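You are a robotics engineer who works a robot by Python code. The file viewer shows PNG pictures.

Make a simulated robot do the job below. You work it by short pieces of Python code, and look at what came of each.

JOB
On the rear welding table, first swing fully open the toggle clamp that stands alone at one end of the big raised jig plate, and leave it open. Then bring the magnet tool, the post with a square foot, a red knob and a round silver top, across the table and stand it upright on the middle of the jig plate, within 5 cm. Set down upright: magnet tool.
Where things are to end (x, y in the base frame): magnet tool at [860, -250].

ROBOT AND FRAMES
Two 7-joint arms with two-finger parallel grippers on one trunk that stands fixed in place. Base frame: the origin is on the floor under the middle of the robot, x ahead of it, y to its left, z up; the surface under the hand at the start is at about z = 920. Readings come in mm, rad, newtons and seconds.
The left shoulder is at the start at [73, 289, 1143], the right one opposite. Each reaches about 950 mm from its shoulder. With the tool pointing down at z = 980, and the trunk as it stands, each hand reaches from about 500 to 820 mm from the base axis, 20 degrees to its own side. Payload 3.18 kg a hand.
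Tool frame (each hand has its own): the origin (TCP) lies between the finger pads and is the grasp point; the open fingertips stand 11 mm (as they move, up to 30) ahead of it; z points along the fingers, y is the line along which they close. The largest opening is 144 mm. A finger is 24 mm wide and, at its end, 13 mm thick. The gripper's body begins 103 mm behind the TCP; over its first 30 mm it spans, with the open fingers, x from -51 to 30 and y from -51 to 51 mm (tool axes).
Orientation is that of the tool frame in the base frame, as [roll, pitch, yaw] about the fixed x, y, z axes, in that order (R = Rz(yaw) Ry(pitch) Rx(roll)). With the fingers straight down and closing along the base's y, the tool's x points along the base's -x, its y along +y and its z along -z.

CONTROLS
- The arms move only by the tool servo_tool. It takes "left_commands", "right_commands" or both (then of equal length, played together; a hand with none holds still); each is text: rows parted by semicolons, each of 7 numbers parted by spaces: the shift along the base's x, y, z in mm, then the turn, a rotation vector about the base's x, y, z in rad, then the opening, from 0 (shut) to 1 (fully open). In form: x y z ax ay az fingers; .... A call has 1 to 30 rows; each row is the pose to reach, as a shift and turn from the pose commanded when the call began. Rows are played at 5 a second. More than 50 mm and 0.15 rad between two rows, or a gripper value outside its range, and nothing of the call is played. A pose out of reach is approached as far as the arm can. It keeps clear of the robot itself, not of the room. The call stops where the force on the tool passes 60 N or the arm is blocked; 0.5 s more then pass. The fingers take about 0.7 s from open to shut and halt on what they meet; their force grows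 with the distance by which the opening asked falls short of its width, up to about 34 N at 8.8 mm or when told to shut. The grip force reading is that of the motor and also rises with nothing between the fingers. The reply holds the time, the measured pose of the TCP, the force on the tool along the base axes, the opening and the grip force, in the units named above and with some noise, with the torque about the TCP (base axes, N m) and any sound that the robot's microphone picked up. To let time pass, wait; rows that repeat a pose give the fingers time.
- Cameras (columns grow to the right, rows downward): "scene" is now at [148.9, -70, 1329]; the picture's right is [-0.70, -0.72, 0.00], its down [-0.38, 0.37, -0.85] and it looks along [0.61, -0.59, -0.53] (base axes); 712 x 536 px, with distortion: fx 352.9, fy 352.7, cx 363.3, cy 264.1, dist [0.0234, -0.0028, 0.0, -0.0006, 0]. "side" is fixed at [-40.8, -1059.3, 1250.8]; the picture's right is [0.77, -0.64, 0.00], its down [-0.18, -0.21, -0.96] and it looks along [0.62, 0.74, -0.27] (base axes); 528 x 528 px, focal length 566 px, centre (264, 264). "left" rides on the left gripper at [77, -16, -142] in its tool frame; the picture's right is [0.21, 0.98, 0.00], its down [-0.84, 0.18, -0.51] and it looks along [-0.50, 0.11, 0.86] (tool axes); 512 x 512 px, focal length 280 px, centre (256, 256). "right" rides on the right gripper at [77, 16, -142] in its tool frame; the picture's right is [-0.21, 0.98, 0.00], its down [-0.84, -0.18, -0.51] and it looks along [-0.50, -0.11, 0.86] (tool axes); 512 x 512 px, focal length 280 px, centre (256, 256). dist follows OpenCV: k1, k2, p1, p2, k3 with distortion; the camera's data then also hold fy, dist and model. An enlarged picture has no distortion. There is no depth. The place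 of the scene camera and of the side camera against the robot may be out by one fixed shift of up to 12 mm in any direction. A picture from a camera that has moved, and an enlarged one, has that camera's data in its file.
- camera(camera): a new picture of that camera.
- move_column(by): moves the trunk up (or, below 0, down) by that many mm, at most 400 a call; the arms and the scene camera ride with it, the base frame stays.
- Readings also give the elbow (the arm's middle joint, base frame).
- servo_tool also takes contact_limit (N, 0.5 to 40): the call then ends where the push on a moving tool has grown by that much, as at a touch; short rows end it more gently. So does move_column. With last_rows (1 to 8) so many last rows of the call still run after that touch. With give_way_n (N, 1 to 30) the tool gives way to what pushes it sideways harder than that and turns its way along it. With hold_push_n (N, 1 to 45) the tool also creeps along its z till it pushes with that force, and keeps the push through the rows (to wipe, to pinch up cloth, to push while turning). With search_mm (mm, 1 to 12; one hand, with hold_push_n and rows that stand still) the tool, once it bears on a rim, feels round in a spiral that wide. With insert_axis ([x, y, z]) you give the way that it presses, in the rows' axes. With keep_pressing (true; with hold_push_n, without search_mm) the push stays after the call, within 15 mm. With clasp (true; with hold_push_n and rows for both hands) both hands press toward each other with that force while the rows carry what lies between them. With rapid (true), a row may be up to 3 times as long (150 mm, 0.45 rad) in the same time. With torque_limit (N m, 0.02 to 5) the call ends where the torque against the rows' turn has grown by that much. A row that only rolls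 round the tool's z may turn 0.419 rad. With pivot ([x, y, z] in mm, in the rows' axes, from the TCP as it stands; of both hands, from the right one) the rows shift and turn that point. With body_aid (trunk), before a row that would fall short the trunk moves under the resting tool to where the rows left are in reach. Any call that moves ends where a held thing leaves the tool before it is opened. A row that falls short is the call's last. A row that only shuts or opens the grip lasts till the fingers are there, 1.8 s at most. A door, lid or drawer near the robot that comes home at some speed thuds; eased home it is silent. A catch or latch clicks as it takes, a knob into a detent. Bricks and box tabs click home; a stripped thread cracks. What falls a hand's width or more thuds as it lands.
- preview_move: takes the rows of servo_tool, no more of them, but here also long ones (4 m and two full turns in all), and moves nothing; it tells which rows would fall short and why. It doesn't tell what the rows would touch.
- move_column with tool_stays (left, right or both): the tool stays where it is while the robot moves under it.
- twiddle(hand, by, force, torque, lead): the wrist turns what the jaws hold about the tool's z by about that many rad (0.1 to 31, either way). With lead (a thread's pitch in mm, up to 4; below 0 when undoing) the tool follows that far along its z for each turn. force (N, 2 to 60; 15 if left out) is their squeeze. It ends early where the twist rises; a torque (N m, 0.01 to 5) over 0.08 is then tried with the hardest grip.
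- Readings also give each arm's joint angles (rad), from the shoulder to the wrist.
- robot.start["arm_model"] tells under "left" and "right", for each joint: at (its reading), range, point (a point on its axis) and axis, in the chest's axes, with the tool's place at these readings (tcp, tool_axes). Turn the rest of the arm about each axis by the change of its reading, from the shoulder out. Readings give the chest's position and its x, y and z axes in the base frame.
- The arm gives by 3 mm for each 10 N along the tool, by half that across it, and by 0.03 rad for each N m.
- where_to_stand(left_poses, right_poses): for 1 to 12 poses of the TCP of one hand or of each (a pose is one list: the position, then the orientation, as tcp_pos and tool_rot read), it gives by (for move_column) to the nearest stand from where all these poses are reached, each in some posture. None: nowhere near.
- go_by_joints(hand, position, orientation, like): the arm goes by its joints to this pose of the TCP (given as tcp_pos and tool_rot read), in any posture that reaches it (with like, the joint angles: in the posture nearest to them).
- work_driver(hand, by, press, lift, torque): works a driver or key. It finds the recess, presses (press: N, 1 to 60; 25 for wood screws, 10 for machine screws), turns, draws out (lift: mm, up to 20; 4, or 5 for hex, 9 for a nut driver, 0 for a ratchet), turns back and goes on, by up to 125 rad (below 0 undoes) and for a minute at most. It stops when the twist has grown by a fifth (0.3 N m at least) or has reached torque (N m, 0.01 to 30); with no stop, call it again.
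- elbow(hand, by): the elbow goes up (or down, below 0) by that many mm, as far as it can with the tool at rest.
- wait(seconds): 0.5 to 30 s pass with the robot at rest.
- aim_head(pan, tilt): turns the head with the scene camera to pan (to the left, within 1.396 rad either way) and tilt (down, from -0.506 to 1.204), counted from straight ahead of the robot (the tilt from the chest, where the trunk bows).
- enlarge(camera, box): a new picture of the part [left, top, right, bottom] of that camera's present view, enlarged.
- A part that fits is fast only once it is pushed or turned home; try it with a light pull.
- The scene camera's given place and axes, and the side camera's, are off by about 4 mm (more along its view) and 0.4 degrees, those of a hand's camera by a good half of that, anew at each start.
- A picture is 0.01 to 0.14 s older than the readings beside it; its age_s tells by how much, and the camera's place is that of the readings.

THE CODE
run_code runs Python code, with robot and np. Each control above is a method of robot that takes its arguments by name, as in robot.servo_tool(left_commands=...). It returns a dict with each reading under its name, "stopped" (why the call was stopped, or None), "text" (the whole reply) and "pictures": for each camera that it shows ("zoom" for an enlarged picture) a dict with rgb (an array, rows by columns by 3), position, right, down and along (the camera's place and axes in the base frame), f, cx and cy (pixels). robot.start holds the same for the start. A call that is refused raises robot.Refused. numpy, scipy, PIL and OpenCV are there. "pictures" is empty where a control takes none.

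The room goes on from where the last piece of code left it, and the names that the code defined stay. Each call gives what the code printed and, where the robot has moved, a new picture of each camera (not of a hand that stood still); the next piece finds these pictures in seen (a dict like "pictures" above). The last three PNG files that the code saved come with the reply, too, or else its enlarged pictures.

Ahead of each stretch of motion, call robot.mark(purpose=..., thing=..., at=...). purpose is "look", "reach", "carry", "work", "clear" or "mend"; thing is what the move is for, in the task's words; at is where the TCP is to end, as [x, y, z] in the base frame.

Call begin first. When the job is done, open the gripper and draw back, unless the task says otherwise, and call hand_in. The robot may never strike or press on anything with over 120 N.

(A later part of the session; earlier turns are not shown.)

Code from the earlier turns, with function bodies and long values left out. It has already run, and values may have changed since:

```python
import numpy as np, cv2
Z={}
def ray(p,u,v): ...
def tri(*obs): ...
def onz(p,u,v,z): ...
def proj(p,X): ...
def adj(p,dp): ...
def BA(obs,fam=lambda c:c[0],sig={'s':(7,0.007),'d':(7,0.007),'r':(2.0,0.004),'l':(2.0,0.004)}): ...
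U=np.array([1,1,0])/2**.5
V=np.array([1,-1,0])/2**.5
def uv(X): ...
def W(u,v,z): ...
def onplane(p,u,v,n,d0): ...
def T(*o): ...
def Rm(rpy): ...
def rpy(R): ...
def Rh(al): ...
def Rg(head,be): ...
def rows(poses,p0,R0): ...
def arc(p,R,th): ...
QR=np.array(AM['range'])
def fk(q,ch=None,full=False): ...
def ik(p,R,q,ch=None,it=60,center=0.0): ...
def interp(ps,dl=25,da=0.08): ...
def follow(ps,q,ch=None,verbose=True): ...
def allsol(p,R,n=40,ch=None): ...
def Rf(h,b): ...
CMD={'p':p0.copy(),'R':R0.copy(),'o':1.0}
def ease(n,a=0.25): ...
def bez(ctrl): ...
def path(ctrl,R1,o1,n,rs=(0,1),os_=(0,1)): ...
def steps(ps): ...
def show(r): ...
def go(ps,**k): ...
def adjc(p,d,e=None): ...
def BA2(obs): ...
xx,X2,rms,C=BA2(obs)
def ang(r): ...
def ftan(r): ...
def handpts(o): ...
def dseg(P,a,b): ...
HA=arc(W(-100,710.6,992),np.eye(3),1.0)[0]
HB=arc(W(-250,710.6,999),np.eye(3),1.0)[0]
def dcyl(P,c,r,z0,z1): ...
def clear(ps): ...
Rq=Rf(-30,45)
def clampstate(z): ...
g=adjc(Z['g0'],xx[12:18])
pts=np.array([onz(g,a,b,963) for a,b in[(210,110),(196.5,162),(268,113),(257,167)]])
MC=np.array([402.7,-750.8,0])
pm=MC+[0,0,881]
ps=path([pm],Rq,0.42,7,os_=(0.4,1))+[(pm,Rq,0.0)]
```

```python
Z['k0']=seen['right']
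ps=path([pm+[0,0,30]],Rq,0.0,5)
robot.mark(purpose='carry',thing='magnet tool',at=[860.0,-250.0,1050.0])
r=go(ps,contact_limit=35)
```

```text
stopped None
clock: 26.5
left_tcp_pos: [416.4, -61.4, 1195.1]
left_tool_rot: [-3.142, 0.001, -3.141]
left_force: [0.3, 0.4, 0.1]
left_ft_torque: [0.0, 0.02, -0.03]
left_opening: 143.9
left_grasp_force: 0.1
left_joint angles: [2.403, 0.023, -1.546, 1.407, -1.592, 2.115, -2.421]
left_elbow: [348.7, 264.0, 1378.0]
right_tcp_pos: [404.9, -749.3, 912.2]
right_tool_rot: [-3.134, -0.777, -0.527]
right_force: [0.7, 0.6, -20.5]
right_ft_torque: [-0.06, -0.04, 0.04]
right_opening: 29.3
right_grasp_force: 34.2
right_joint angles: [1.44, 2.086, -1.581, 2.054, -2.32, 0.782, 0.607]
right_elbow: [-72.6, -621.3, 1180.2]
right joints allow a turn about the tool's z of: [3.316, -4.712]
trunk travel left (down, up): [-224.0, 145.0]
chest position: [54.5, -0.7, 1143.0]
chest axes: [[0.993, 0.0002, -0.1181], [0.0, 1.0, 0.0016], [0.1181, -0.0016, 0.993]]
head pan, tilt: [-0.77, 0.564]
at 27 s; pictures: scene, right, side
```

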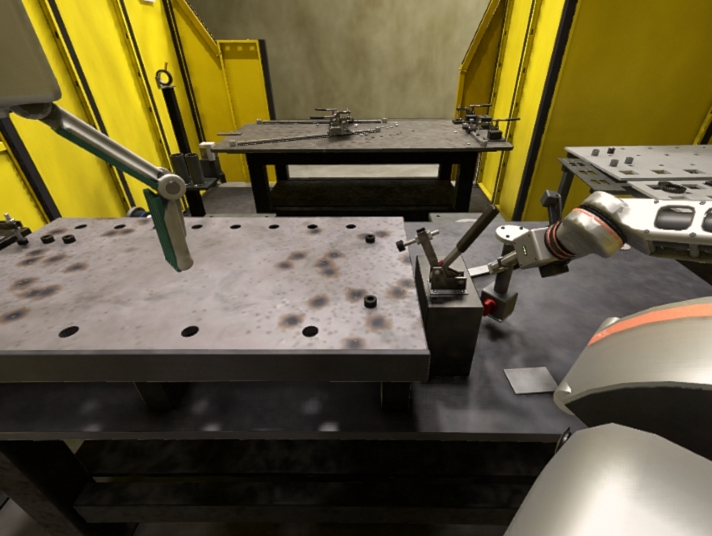

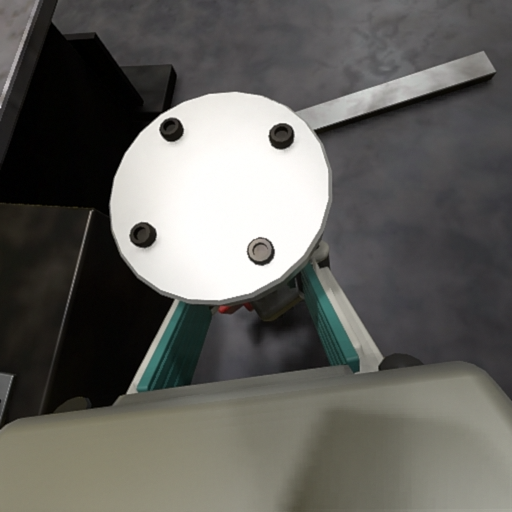

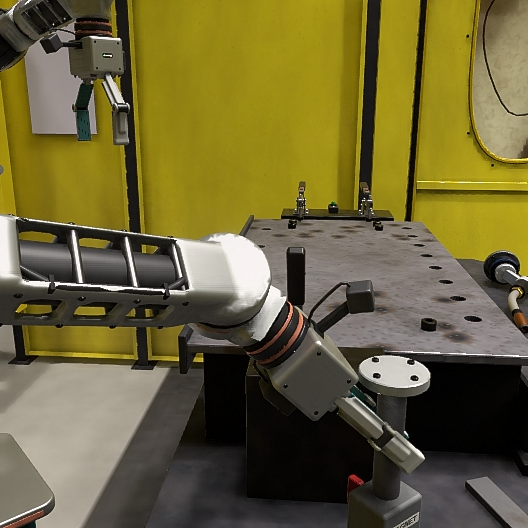

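```python
Rend=Rf(0,45);hover=np.array([860,-250,1072.])
pc=CMD['p'].copy()
ctrl=[pc+[0,0,190],pc+[0,0,270]-10*U,W(-240,820,1190),W(50,810,1110),W(400,787,1150),hover+[0,0,70],hover]
ps=path(ctrl,Rend,0.0,30,rs=(0.3,0.95))
print(steps(ps))
for i,(p,R,o) in enumerate(ps):
    P=p+handpts(.2)@R.T;w=uv(p)
    print(i+1,w,'foot z %.0f'%(p[2]-131),'gap to block u %.0f'%(-150.5-w[0]-45),'handle %.0f'%(dseg(P,HA,HB).min()-12))
print(robot.preview_move(right_commands=rows(ps,CMD['p'],CMD['R']))['text'])
print(robot.preview_move(right_commands=rows(ps[2::3]+[(hover-[0,0,35],Rend,0),(hover-[0,0,22]-110*Rend[:,2],Rend,.6)],CMD['p'],CMD['R']))['text'])
```

```text
(np.float64(36.24282695962312), 0.03228232098583417)
1 [-246.1  815.6  917.5] foot z 786 gap to block u 51 handle 62
2 [-246.2  815.6  930.7] foot z 800 gap to block u 51 handle 58
3 [-246.3  815.7  950.4] foot z 819 gap to block u 51 handle 56
4 [-246.5  815.7  975.7] foot z 845 gap to block u 51 handle 53
5 [-246.6  815.7 1005.6] foot z 875 gap to block u 51 handle 54
6 [-245.8  815.8 1039. ] foot z 908 gap to block u 50 handle 55
7 [-242.   815.8 1074.3] foot z 943 gap to block u 46 handle 60
8 [-229.6  815.8 1108.1] foot z 977 gap to block u 34 handle 68
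9 [-202.9  815.3 1131.9] foot z 1001 gap to block u 7 handle 75
10 [-168.7  814.4 1143.3] foot z 1012 gap to block u -27 handle 81
11 [-132.8  813.2 1148.2] foot z 1017 gap to block u -63 handle 86
12 [ -96.6  811.9 1150. ] foot z 1019 gap to block u -99 handle 88
13 [ -60.4  810.5 1150.3] foot z 1019 gap to block u -135 handle 89
14 [ -24.2  809.  1149.7] foot z 1019 gap to block u -171 handle 94
15 [  12.   807.4 1148.6] foot z 1018 gap to block u -208 handle 108
16 [  48.2  805.8 1147.2] foot z 1016 gap to block u -244 handle 129
17 [  84.3  804.1 1145.6] foot z 1015 gap to block u -280 handle 154
18 [ 120.5  802.3 1143.9] foot z 1013 gap to block u -316 handle 182
19 [ 156.7  800.5 1142.1] foot z 1011 gap to block u -352 handle 210
20 [ 192.8  798.6 1140.2] foot z 1009 gap to block u -388 handle 239
21 [ 228.9  796.7 1138.2] foot z 1007 gap to block u -424 handle 267
22 [ 265.1  794.7 1136. ] foot z 1005 gap to block u -461 handle 294
23 [ 301.1  792.7 1133.3] foot z 1002 gap to block u -497 handle 322
24 [ 336.3  790.7 1130. ] foot z 999 gap to block u -532 handle 348
25 [ 369.1  788.8 1125.3] foot z 994 gap to block u -565 handle 372
26 [ 397.8  787.  1118.3] foot z 987 gap to block u -593 handle 392
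27 [ 419.6  785.7 1106.7] foot z 976 gap to block u -615 handle 404
28 [ 429.4  785.  1090.6] foot z 960 gap to block u -625 handle 404
29 [ 431.2  784.9 1077.9] foot z 947 gap to block u -627 handle 399
30 [ 431.3  784.9 1072. ] foot z 941 gap to block u -627 handle 397
every row is in reach
every row is in reach
at 27 s; pictures: scene, side
```

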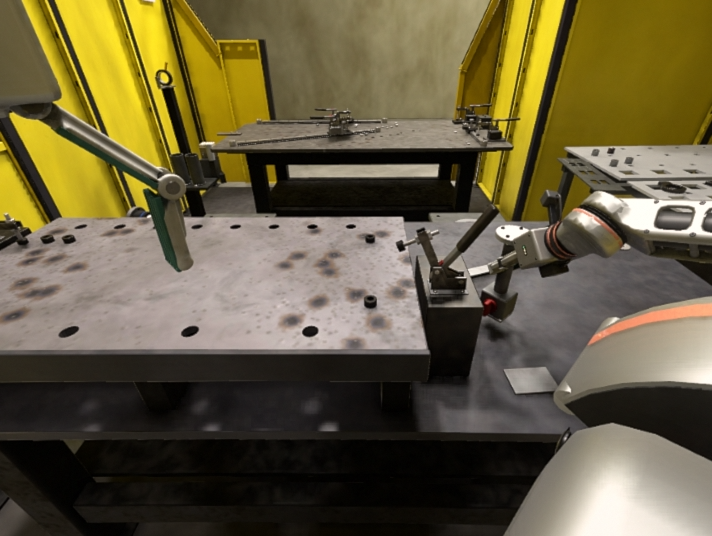

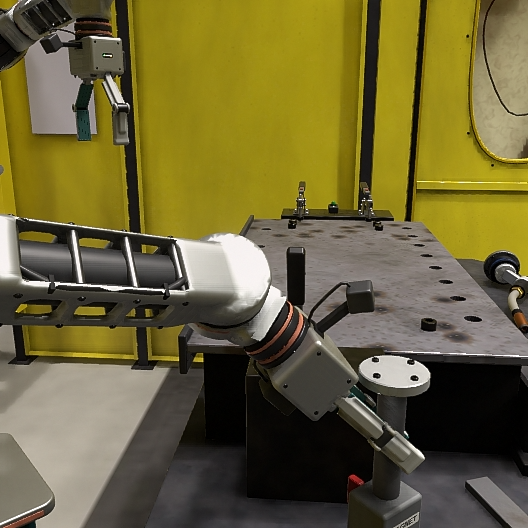

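```python
ch=(np.array(r['chest position']),np.array(r['chest axes']).T)
for cen in(0.0,0.15):
    q=np.array(r['right_joint angles']);print('centre',cen)
    for i,(p,R,o) in enumerate(ps):
        q,e1,e2=ik(p,R,q,ch,it=8,center=cen);pts=fk(q,ch,True)[2]
        line=np.r_[np.linspace(pts[1],pts[3],15),np.linspace(pts[3],pts[5],15)]
        if i%2==0:print(i+1,q.round(2),pts[3].round(),'axis to handle %.0f'%dseg(line,HA,HB).min())
```

```text
centre 0.0
1 [ 1.44  2.09 -1.57  2.06 -2.33  0.79  0.61] [ -75. -620. 1177.] axis to handle 157
3 [ 1.42  2.11 -1.47  2.07 -2.25  0.85  0.52] [ -80. -617. 1186.] axis to handle 162
5 [ 1.39  2.13 -1.3   2.06 -2.13  0.98  0.39] [ -85. -613. 1198.] axis to handle 184
7 [ 1.35  2.13 -1.07  2.02 -2.04  1.15  0.27] [ -80. -613. 1211.] axis to handle 224
9 [ 1.24  2.04 -0.81  1.99 -2.07  1.36  0.25] [ -46. -624. 1222.] axis to handle 252
11 [ 1.08  1.88 -0.56  2.01 -2.2   1.53  0.31] [  10. -641. 1216.] axis to handle 249
13 [ 0.81  1.58 -0.13  2.   -2.5   1.86  0.18] [  98. -653. 1159.] axis to handle 220
15 [ 1.17  1.25 -0.37  1.97 -2.86  2.19 -0.05] [ 197. -632. 1104.] axis to handle 157
17 [ 1.39  1.14 -0.64  1.9  -2.86  2.14  0.02] [ 244. -612. 1113.] axis to handle 131
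19 [ 1.51  1.   -0.8   1.81 -2.86  2.07  0.07] [ 289. -584. 1123.] axis to handle 110
21 [ 1.57  0.86 -0.9   1.68 -2.86  1.99  0.09] [ 332. -549. 1129.] axis to handle 98
23 [ 1.61  0.7  -0.94  1.52 -2.86  1.9   0.09] [ 370. -504. 1133.] axis to handle 117
25 [ 1.62  0.54 -0.96  1.33 -2.86  1.8   0.06] [ 400. -455. 1135.] axis to handle 160
27 [ 1.61  0.42 -0.95  1.17 -2.86  1.7   0.04] [ 418. -414. 1131.] axis to handle 197
29 [ 1.57  0.4  -0.96  1.16 -2.86  1.64  0.08] [ 419. -409. 1117.] axis to handle 196
centre 0.15
1 [ 1.44  2.09 -1.57  2.06 -2.33  0.79  0.61] [ -75. -620. 1178.] axis to handle 157
3 [ 1.42  2.11 -1.47  2.07 -2.25  0.85  0.52] [ -80. -617. 1186.] axis to handle 162
5 [ 1.41  2.13 -1.31  2.06 -2.14  0.99  0.38] [ -85. -614. 1193.] axis to handle 184
7 [ 1.41  2.11 -1.1   2.02 -2.07  1.2   0.24] [ -78. -616. 1199.] axis to handle 224
9 [ 1.33  2.   -0.85  1.99 -2.13  1.43  0.22] [ -41. -630. 1205.] axis to handle 252
11 [ 1.2   1.83 -0.63  2.01 -2.26  1.61  0.26] [  18. -646. 1198.] axis to handle 248
13 [ 1.05  1.57 -0.37  2.   -2.51  1.87  0.17] [ 100. -653. 1157.] axis to handle 219
15 [ 1.34  1.34 -0.61  1.97 -2.71  2.05  0.09] [ 177. -640. 1130.] axis to handle 175
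17 [ 1.6   1.22 -0.93  1.9  -2.7   1.98  0.17] [ 224. -622. 1146.] axis to handle 155
19 [ 1.79  1.09 -1.19  1.81 -2.62  1.85  0.27] [ 265. -600. 1170.] axis to handle 147
21 [ 1.91  0.95 -1.39  1.68 -2.53  1.7   0.36] [ 303. -568. 1197.] axis to handle 149
23 [ 1.97  0.8  -1.52  1.52 -2.43  1.55  0.4 ] [ 340. -527. 1218.] axis to handle 164
25 [ 1.98  0.63 -1.58  1.33 -2.34  1.43  0.39] [ 373. -480. 1228.] axis to handle 192
27 [ 1.94  0.51 -1.6   1.17 -2.29  1.34  0.37] [ 397. -440. 1222.] axis to handle 216
29 [ 1.91  0.49 -1.63  1.16 -2.29  1.28  0.42] [ 403. -433. 1211.] axis to handle 215
at 27 s; pictures: none, as the robot has not moved
```

```python
qn=np.array(r['right_joint angles'])
QRfull=QR.copy();QR=QRfull+[0.06,-0.06]
def sim(ps,ch,cen=0.0,verb=False):
    q=qn.copy();md=1e9;err=0;mq6=9;mdq=0
    for i,(p,R,o) in enumerate(ps):
        qq,e1,e2=ik(p,R,q,ch,it=12,center=cen);mdq=max(mdq,np.abs(qq-q).max());q=qq;pts=fk(q,ch,True)[2]
        line=np.r_[np.linspace(pts[1],pts[3],15),np.linspace(pts[3],pts[5],15)]
        md=min(md,dseg(line,HA,HB).min());err=max(err,e1+300*e2);mq6=min(mq6,abs(q[5]))
        if verb and i%2==0:print(i+1,q.round(2),pts[3].round(),round(dseg(line,HA,HB).min()))
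    return round(md),round(err,1),round(mq6,2),round(mdq,2),q.round(2)
sv=dict(CMD)
for up in(0,80,120):
    for hend,rs in((0,(0.3,0.95)),(0,(0.1,0.5)),(-15,(0.6,1)),(15,(0.15,0.7))):
        CMD['p']=sv['p']+[0,0,up];pc=CMD['p']
        ctrl=[np.r_[pc[:2],1100],np.r_[pc[:2],1180]-10*U,W(-240,820,1190),W(50,810,1110),W(400,787,1150),hover+[0,0,70],hover]
        pp=path(ctrl,Rf(hend,45),0.0,30,rs=rs)
        print(up,hend,rs,sim(pp,(ch[0]+[0,0,up],ch[1])))
CMD.update(sv)
```

```text
0 0 (0.3, 0.95) (103, np.float64(5.9), np.float64(0.79), np.float64(0.3), array([ 1.59,  0.42, -1.03,  1.16, -2.8 ,  1.6 ,  0.13]))
0 0 (0.1, 0.5) (92, np.float64(1.3), np.float64(0.79), np.float64(0.17), array([ 1.59,  0.42, -1.03,  1.16, -2.8 ,  1.6 ,  0.13]))
0 -15 (0.6, 1) (157, np.float64(226.2), np.float64(0.79), np.float64(0.61), array([-1.09,  2.51,  1.31,  1.2 , -2.35,  1.38,  0.77]))
0 15 (0.15, 0.7) (89, np.float64(0.0), np.float64(0.79), np.float64(0.17), array([ 1.48,  0.4 , -0.75,  1.14, -2.77,  1.6 , -0.27]))
80 0 (0.3, 0.95) (135, np.float64(5.6), np.float64(0.79), np.float64(0.11), array([ 1.47,  0.46, -1.08,  1.22, -2.8 ,  1.46,  0.25]))
80 0 (0.1, 0.5) (129, np.float64(0.2), np.float64(0.79), np.float64(0.12), array([ 1.47,  0.46, -1.08,  1.22, -2.8 ,  1.46,  0.25]))
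80 -15 (0.6, 1) (179, np.float64(31.0), np.float64(0.79), np.float64(0.22), array([ 1.65,  0.41, -1.41,  1.15, -2.78,  1.51,  0.62]))
80 15 (0.15, 0.7) (128, np.float64(0.0), np.float64(0.79), np.float64(0.1), array([ 1.45,  0.51, -1.02,  1.19, -2.55,  1.33, -0.06]))
120 0 (0.3, 0.95) (157, np.float64(3.5), np.float64(0.79), np.float64(0.1), array([ 1.43,  0.47, -1.12,  1.22, -2.79,  1.38,  0.31]))
120 0 (0.1, 0.5) (158, np.float64(0.0), np.float64(0.79), np.float64(0.09), array([ 1.45,  0.48, -1.17,  1.22, -2.76,  1.36,  0.34]))
120 -15 (0.6, 1) (201, np.float64(31.3), np.float64(0.79), np.float64(0.19), array([ 1.62,  0.41, -1.48,  1.16, -2.76,  1.43,  0.71]))
120 15 (0.15, 0.7) (156, np.float64(0.0), np.float64(0.79), np.float64(0.09), array([ 1.44,  0.54, -1.13,  1.19, -2.48,  1.21,  0.03]))
at 27 s; pictures: none, as the robot has not moved
```

```python
robot.mark(purpose='carry',thing='magnet tool',at=[860.0,-250.0,1050.0])
r=robot.move_column(by=130)
show(r)
```

```text
stopped None
clock: 28.9
left_tcp_pos: [416.4, -62.0, 1324.8]
left_tool_rot: [-3.142, 0.003, -3.141]
left_force: [-0.9, -0.1, 0.2]
left_ft_torque: [-0.01, 0.02, -0.01]
left_opening: 143.9
left_grasp_force: 0.0
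left_joint angles: [2.318, 0.007, -1.646, 1.346, -1.524, 2.058, -2.485]
left_elbow: [319.3, 259.0, 1516.5]
right_tcp_pos: [403.4, -750.3, 1040.5]
right_tool_rot: [-3.134, -0.781, -0.525]
right_force: [-0.2, -0.6, -21.0]
right_ft_torque: [-0.04, -0.03, -0.02]
right_opening: 29.3
right_grasp_force: 33.9
right_joint angles: [1.063, 2.028, -1.428, 2.018, -2.356, 0.677, 0.798]
right_elbow: [-63.5, -627.5, 1341.1]
trunk travel left (down, up): [-354.0, 15.0]
chest position: [30.3, -2.9, 1273.3]
chest axes: [[1.0, 0.0, -0.0009], [0.0, 1.0, 0.0017], [0.0009, -0.0017, 1.0]]
head pan, tilt: [-0.77, 0.564]
at 29 s; pictures: scene, right, left, side
```

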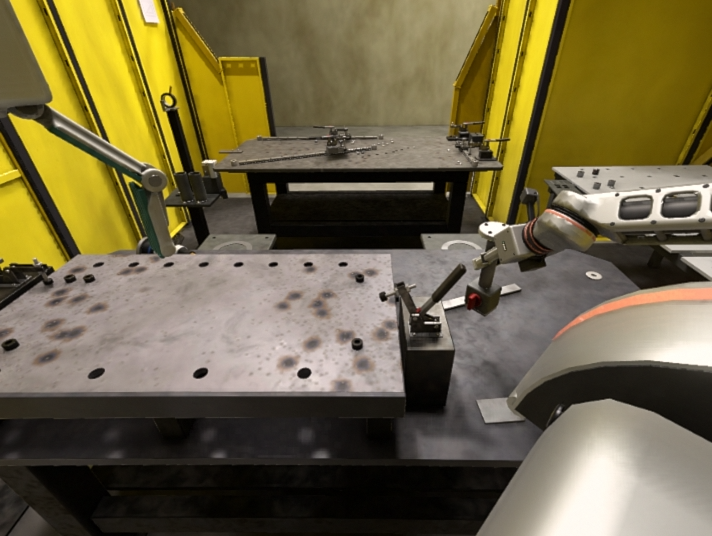

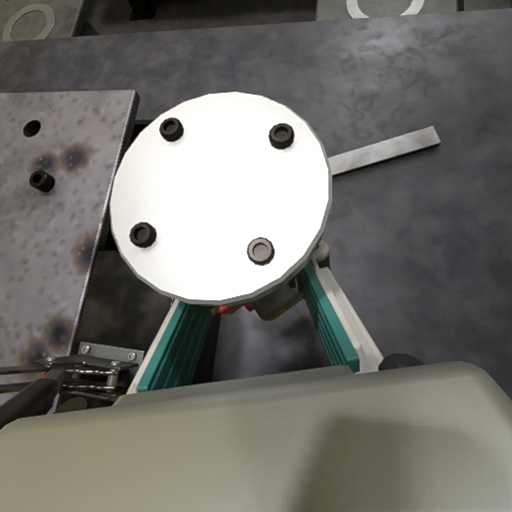

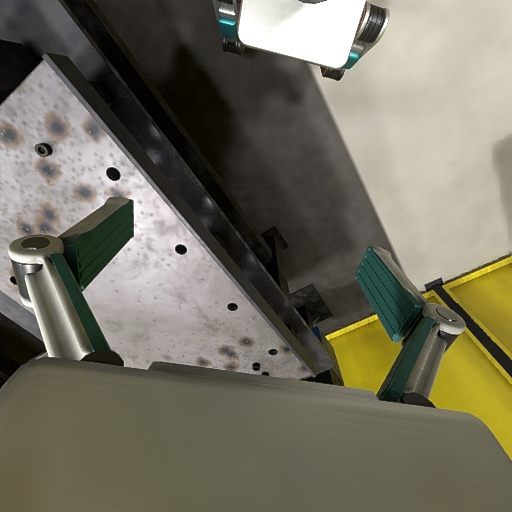

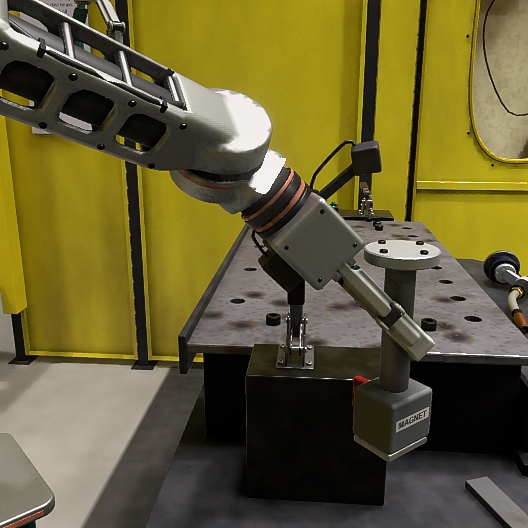

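```python
print('under-hand box',uv(onplane(C('d0'),290,291,U,-280)),'foot bottom',uv(onplane(C('d0'),389,461,U,-283)))
CMD['p']=CMD['p']+[0,0,130];print(CMD['p'],r['right_tcp_pos'])
ch=(np.array(r['chest position']),np.array(r['chest axes']).T);qn=np.array(r['right_joint angles'])
pc=CMD['p'].copy();Rend=Rf(5,45)
ctrl=[pc+[0,0,90],W(-240,818,1160),W(0,810,1130),W(400,787,1150),hover+[0,0,70],hover]
ps=path(ctrl,Rend,0.0,28,rs=(0.15,0.85))
print(steps(ps),sim(ps,ch,verb=True))
for i,(p,R,o) in enumerate(ps[:14]):
    P=p+handpts(.2)@R.T;w=uv(p)
    print(i+1,w,'foot z %.0f'%(p[2]-131),'gap to block u %.0f'%(-150.5-w[0]-45),'handle %.0f'%(dseg(P,HA,HB).min()-12))
print(robot.preview_move(right_commands=rows(ps+[(hover-[0,0,35],Rend,0),(hover-[0,0,22]-110*Rend[:,2],Rend,.6)],CMD['p'],CMD['R']))['text'])
```

```text
under-hand box [-280.   709.2 1082.7] foot bottom [-283.   810.5  907.9]
[ 402.7 -750.8 1041. ] [403.4, -750.3, 1040.5]
1 [ 1.06  2.04 -1.41  2.03 -2.36  0.7   0.79] [ -65. -631. 1343.] 208
3 [ 1.04  2.06 -1.31  2.04 -2.26  0.75  0.7 ] [ -70. -627. 1353.] 228
5 [ 1.01  2.03 -1.16  2.07 -2.25  0.91  0.67] [ -58. -631. 1355.] 241
7 [ 0.97  1.91 -1.01  2.09 -2.32  1.07  0.67] [ -20. -643. 1341.] 237
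9 [ 0.94  1.76 -0.89  2.09 -2.4   1.21  0.61] [  27. -654. 1314.] 236
11 [ 0.93  1.57 -0.8   2.06 -2.5   1.38  0.52] [  82. -655. 1276.] 238
13 [ 0.99  1.37 -0.78  2.   -2.61  1.52  0.41] [ 142. -644. 1238.] 222
15 [ 1.07  1.19 -0.82  1.91 -2.69  1.59  0.32] [ 198. -621. 1215.] 198
17 [ 1.14  1.03 -0.87  1.8  -2.73  1.61  0.26] [ 248. -590. 1203.] 175
19 [ 1.19  0.87 -0.91  1.66 -2.75  1.58  0.19] [ 293. -554. 1197.] 160
21 [ 1.24  0.72 -0.93  1.49 -2.74  1.53  0.12] [ 331. -512. 1195.] 159
23 [ 1.28  0.56 -0.95  1.3  -2.75  1.46  0.08] [ 364. -462. 1197.] 185
25 [ 1.29  0.42 -0.96  1.12 -2.77  1.38  0.08] [ 384. -418. 1195.] 220
27 [ 1.26  0.39 -0.96  1.07 -2.78  1.32  0.1 ] [ 385. -406. 1183.] 224
(np.float64(32.887993755595495), 0.037470551144271835) (156, np.float64(0.0), np.float64(0.7), np.float64(0.1), array([ 1.25,  0.39, -0.96,  1.07, -2.79,  1.31,  0.11]))
1 [-246.1  815.7 1047.1] foot z 916 gap to block u 51 handle 56
2 [-245.8  815.7 1059.8] foot z 929 gap to block u 50 handle 59
3 [-243.4  815.7 1078.4] foot z 947 gap to block u 48 handle 63
4 [-233.1  815.7 1099.9] foot z 969 gap to block u 38 handle 65
5 [-210.3  815.2 1116.3] foot z 985 gap to block u 15 handle 64
6 [-180.7  814.3 1125.8] foot z 995 gap to block u -15 handle 65
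7 [-148.5  813.2 1131.4] foot z 1000 gap to block u -47 handle 69
8 [-115.8  811.9 1134.9] foot z 1004 gap to block u -80 handle 72
9 [ -83.1  810.6 1137.2] foot z 1006 gap to block u -112 handle 75
10 [ -50.2  809.2 1138.7] foot z 1008 gap to block u -145 handle 79
11 [ -17.4  807.8 1139.7] foot z 1009 gap to block u -178 handle 87
12 [  15.4  806.3 1140.3] foot z 1009 gap to block u -211 handle 102
13 [  48.3  804.8 1140.6] foot z 1010 gap to block u -244 handle 122
14 [  81.2  803.3 1140.7] foot z 1010 gap to block u -277 handle 146
every row is in reach
at 29 s; pictures: scene, side
```

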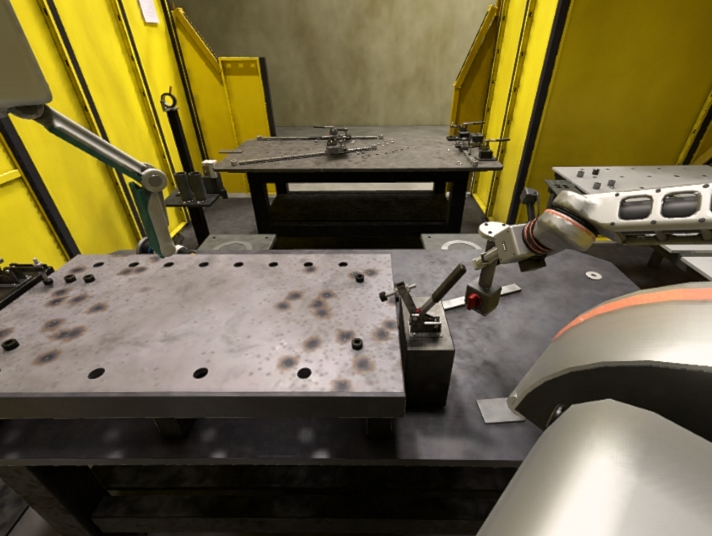

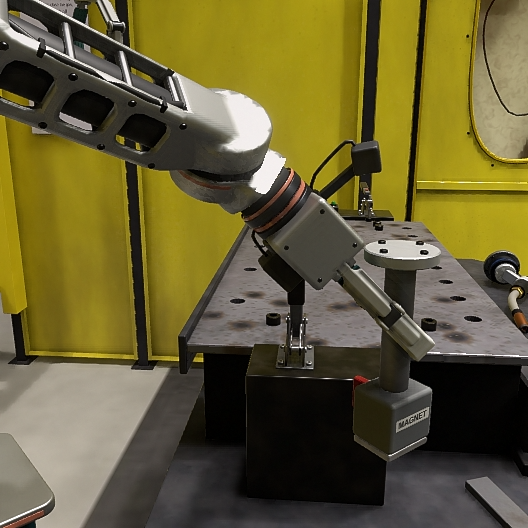

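```python
robot.mark(purpose='carry',thing='magnet tool',at=[860.0,-250.0,1050.0])
r=go(ps)
Z['d8']=robot.enlarge(camera='side',box=[265,135,405,275])['pictures']['zoom']
print(proj(C('d8'),[860,-250,919]),proj(C('d8'),[860,-250,941]))
```

```text
stopped None
clock: 35.7
left_tcp_pos: [417.2, -59.8, 1324.6]
left_tool_rot: [-3.142, 0.001, -3.141]
left_force: [-0.6, -0.3, 0.4]
left_ft_torque: [0.03, 0.0, 0.0]
left_opening: 143.9
left_grasp_force: 0.1
left_joint angles: [2.316, 0.007, -1.644, 1.344, -1.527, 2.061, -2.485]
left_elbow: [319.3, 259.0, 1516.5]
right_tcp_pos: [861.9, -248.8, 1072.0]
right_tool_rot: [-3.129, -0.775, 0.084]
right_force: [-0.1, 0.3, -21.3]
right_ft_torque: [0.02, -0.01, -0.01]
right_opening: 29.3
right_grasp_force: 33.3
right_joint angles: [1.36, 0.447, -1.208, 1.07, -2.581, 1.199, 0.23]
right_elbow: [385.5, -419.6, 1214.3]
right joints allow a turn about the tool's z of: [2.967, -3.491]
trunk travel left (down, up): [-354.0, 15.0]
chest position: [32.4, -0.5, 1274.6]
chest axes: [[1.0, 0.0, -0.0021], [0.0, 1.0, 0.0005], [0.0021, -0.0005, 1.0]]
head pan, tilt: [-0.77, 0.564]
[271.06  470.409] [272.421 433.972]
at 36 s; pictures: scene, right, side, 067_zoom.png
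```

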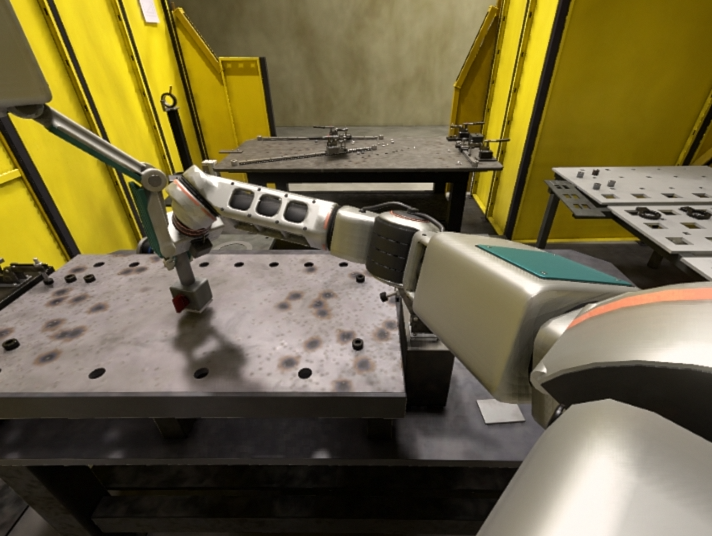

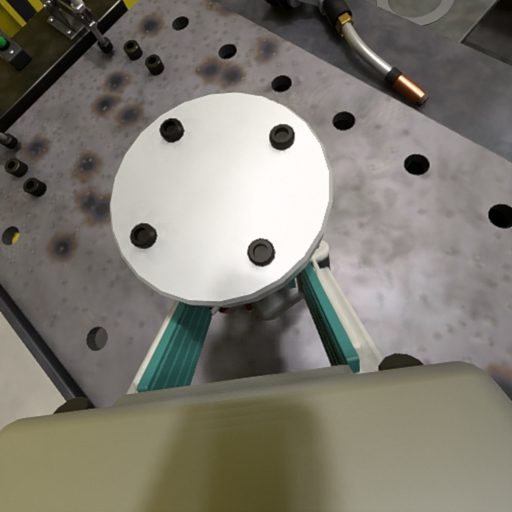

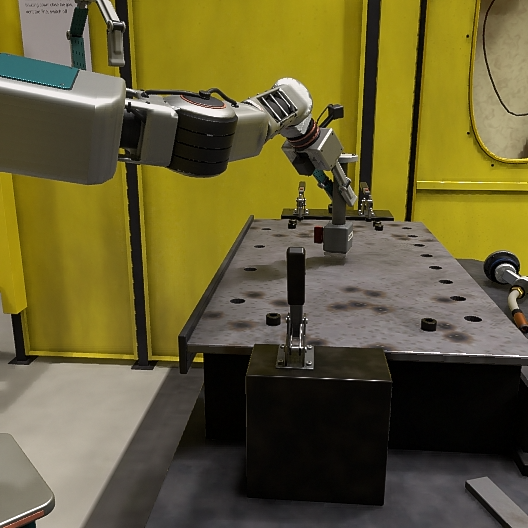

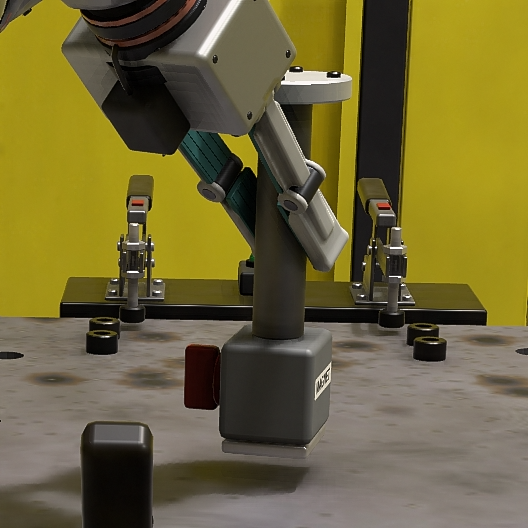

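```python
pc=CMD['p'].copy()
dz=[3,7,11,14,16,18,19.5,21,22.5,24,25.5,27,28.5,30,32,34]
ps=[(pc+[-min(d/10,1)*1.5,-min(d/10,1)*1.0,-d],Rend,0.0) for d in dz]
robot.mark(purpose='carry',thing='magnet tool',at=[860.0,-250.0,1050.0])
r=go(ps,contact_limit=18)
Z['d9']=robot.enlarge(camera='side',box=[265,135,405,275])['pictures']['zoom']
```

```text
stopped stopped in row 16 (right hand): the force on the tool changed by as much as was asked; the commanded pose now lies on the row's line, as far along as the tool got
clock: 39.5
left_tcp_pos: [417.0, -60.3, 1325.3]
left_tool_rot: [-3.142, 0.001, -3.141]
left_force: [-0.5, -0.4, -0.4]
left_ft_torque: [-0.01, 0.0, -0.03]
left_opening: 143.9
left_grasp_force: 0.0
left_joint angles: [2.316, 0.007, -1.644, 1.344, -1.527, 2.063, -2.487]
left_elbow: [319.3, 259.0, 1516.5]
right_tcp_pos: [858.8, -250.3, 1051.3]
right_tool_rot: [-3.133, -0.786, 0.087]
right_force: [2.4, -1.1, -12.4]
right_ft_torque: [-0.03, -0.12, 0.03]
right_opening: 29.3
right_grasp_force: 33.4
right_joint angles: [1.325, 0.452, -1.208, 1.077, -2.597, 1.162, 0.255]
right_elbow: [382.2, -420.2, 1205.1]
right joints allow a turn about the tool's z of: [2.967, -3.665]
trunk travel left (down, up): [-354.0, 15.0]
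chest position: [31.2, -0.5, 1275.0]
chest axes: [[1.0, 0.0, -0.0013], [0.0, 1.0, 0.0003], [0.0013, -0.0003, 1.0]]
head pan, tilt: [-0.77, 0.564]
stopped in row 16 (right hand): the force on the tool changed by as much as was asked; the commanded pose now lies on the row's line, as far along as the tool got
at 39 s; pictures: scene, right, side, 070_zoom.png
```

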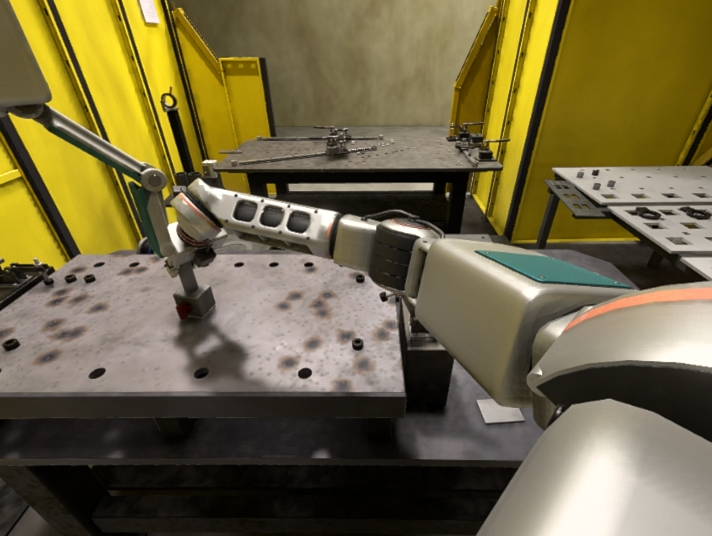

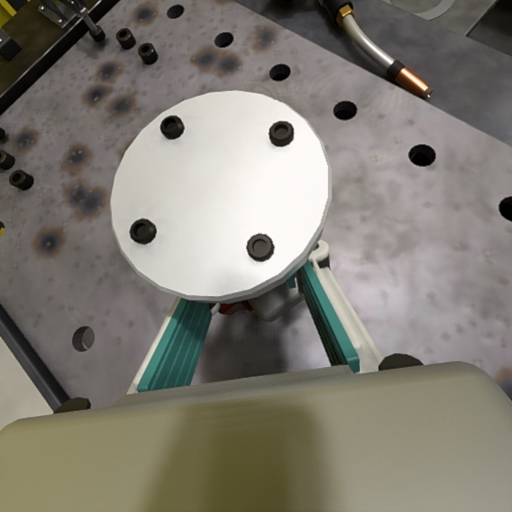

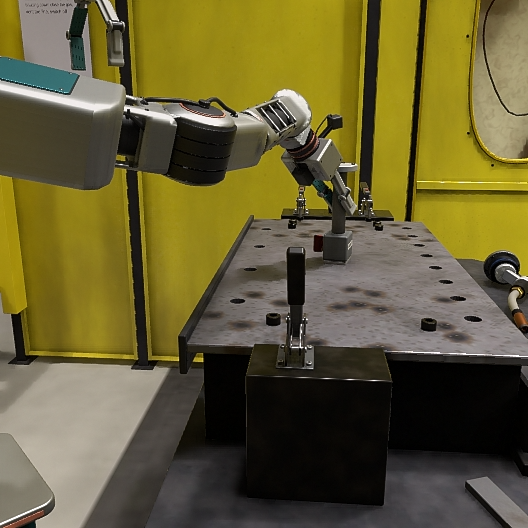

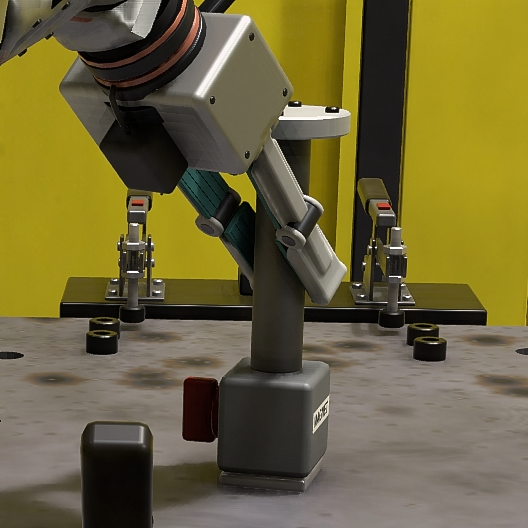

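```python
pc,Rc=CMD['p'].copy(),CMD['R'].copy()
qn=np.array(r['right_joint angles']);ch=(np.array(r['chest position']),np.array(r['chest axes']).T)
back=pc-150*Rc[:,2]
CMD['o']=0.6
ps=[(pc,Rc,0.6)]+path([back],Rc,0.8,9,os_=(0.2,1))
res=sim(ps,ch);print(steps(ps),res)
pv=robot.preview_move(right_commands=rows(ps,CMD['p'],CMD['R']))['text'];print(pv)
if res[0]>140 and 'every row' in pv:
    robot.mark(purpose='clear',thing='magnet tool',at=[float(a) for a in back.round()])
    r=go(ps)
    Z['d10']=robot.enlarge(camera='side',box=[265,135,405,275])['pictures']['zoom']
    Z['d11']=robot.enlarge(camera='side',box=[230,240,370,380])['pictures']['zoom']
    Z['s11']=robot.enlarge(camera='scene',box=[350,240,500,360])['pictures']['zoom']
```

```text
(np.float64(20.037774741561428), 6.765697213320865e-17) (194, np.float64(0.0), np.float64(1.16), np.float64(0.08), array([ 1.45,  0.72, -1.23,  1.62, -2.63,  1.5 ,  0.36]))
every row is in reach
stopped None
clock: 43.7
left_tcp_pos: [414.5, -60.4, 1326.0]
left_tool_rot: [-3.142, 0.003, -3.141]
left_force: [-0.5, 0.4, 0.3]
left_ft_torque: [-0.01, 0.0, -0.02]
left_opening: 143.9
left_grasp_force: 0.0
left_joint angles: [2.316, 0.007, -1.644, 1.344, -1.527, 2.061, -2.485]
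left_elbow: [319.3, 259.0, 1516.5]
right_tcp_pos: [754.1, -259.5, 1154.6]
right_tool_rot: [-3.141, -0.78, 0.091]
right_force: [-0.5, -0.6, 0.2]
right_ft_torque: [0.04, 0.0, 0.0]
right_opening: 115.6
right_grasp_force: 0.1
right_joint angles: [1.454, 0.714, -1.237, 1.606, -2.632, 1.499, 0.354]
right_elbow: [342.2, -506.2, 1247.3]
right joints allow a turn about the tool's z of: [2.793, -4.014]
trunk travel left (down, up): [-354.0, 15.0]
chest position: [29.6, -0.9, 1275.7]
chest axes: [[1.0, 0.0, -0.0001], [0.0, 1.0, 0.0], [0.0001, 0.0, 1.0]]
head pan, tilt: [-0.77, 0.564]
at 44 s; pictures: scene, right, side, 074_zoom.png, 075_zoom.png, 076_zoom.png
```

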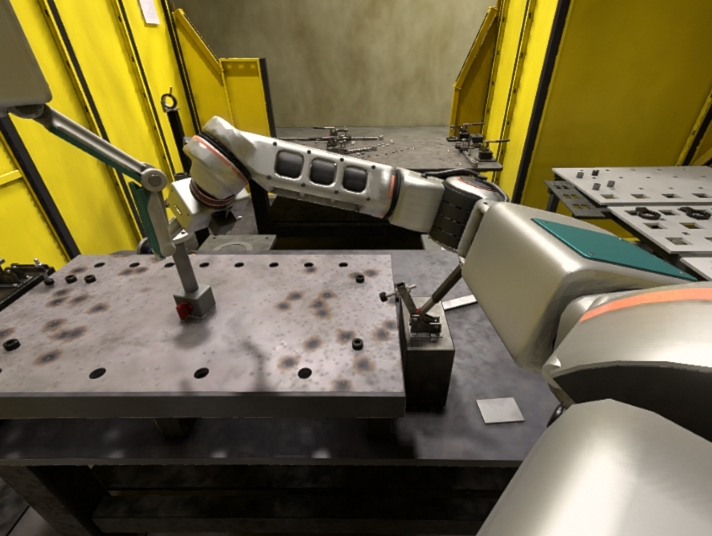

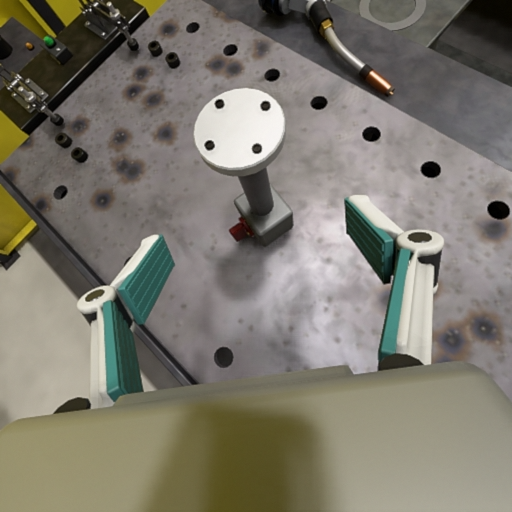

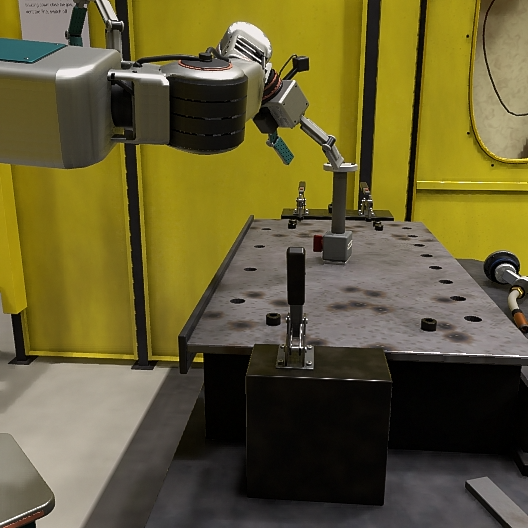

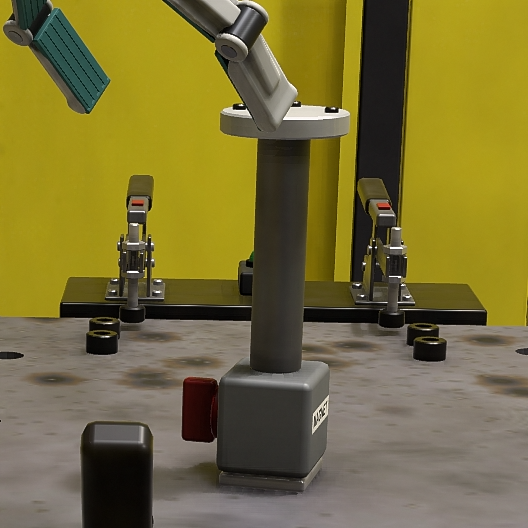

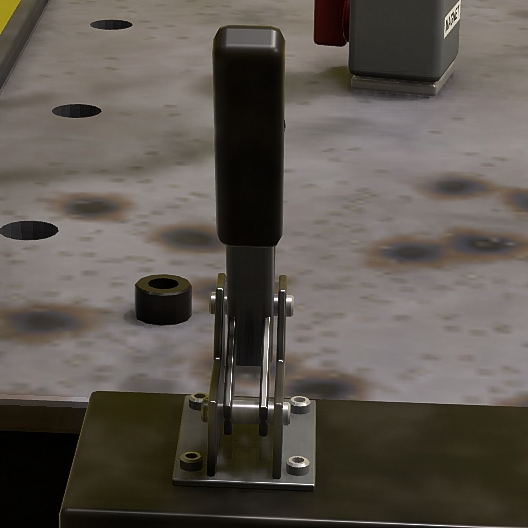

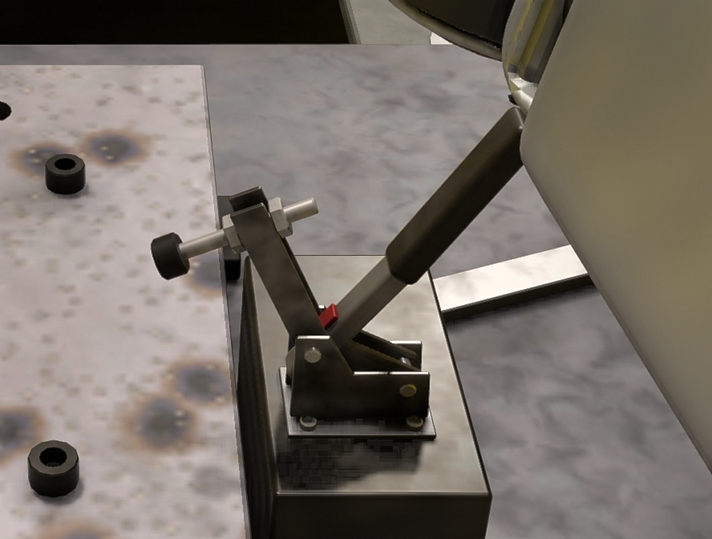

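```python
g=adjc(seen['right'],xx[12:18])
cen=np.mean([(219,103),(265,105),(210,145),(257,148)],0)
print('top',tri((g,*cen),(C('d10'),285,105)),onz(g,*cen,1133))
print('foot top',tri((g,262,207),(C('d10'),275,368)))
P=np.array(r['right_tcp_pos'])+handpts(.8)@Rm(r['right_tool_rot']).T
print('hand to tool',dcyl(P,np.array([859,-250,0]),36,920,1133).min())
print('handle top rows',[int(np.argmax(Z[k]['rgb'][5:,250].astype(int).sum(1)<150))+5 for k in('d5','d11')])
```

```text
top (array([ 860.7, -249.4, 1130.3]), [0.2, 0.2]) [ 858.3 -249.8 1133. ]
foot top (array([ 858.8, -249.7,  980.2]), [1.2, 1.2])
hand to tool 59.23288650032963
handle top rows [27, 27]
at 44 s; pictures: none, as the robot has not moved
```

Request:
hand_in()

```text
Handed in.
```

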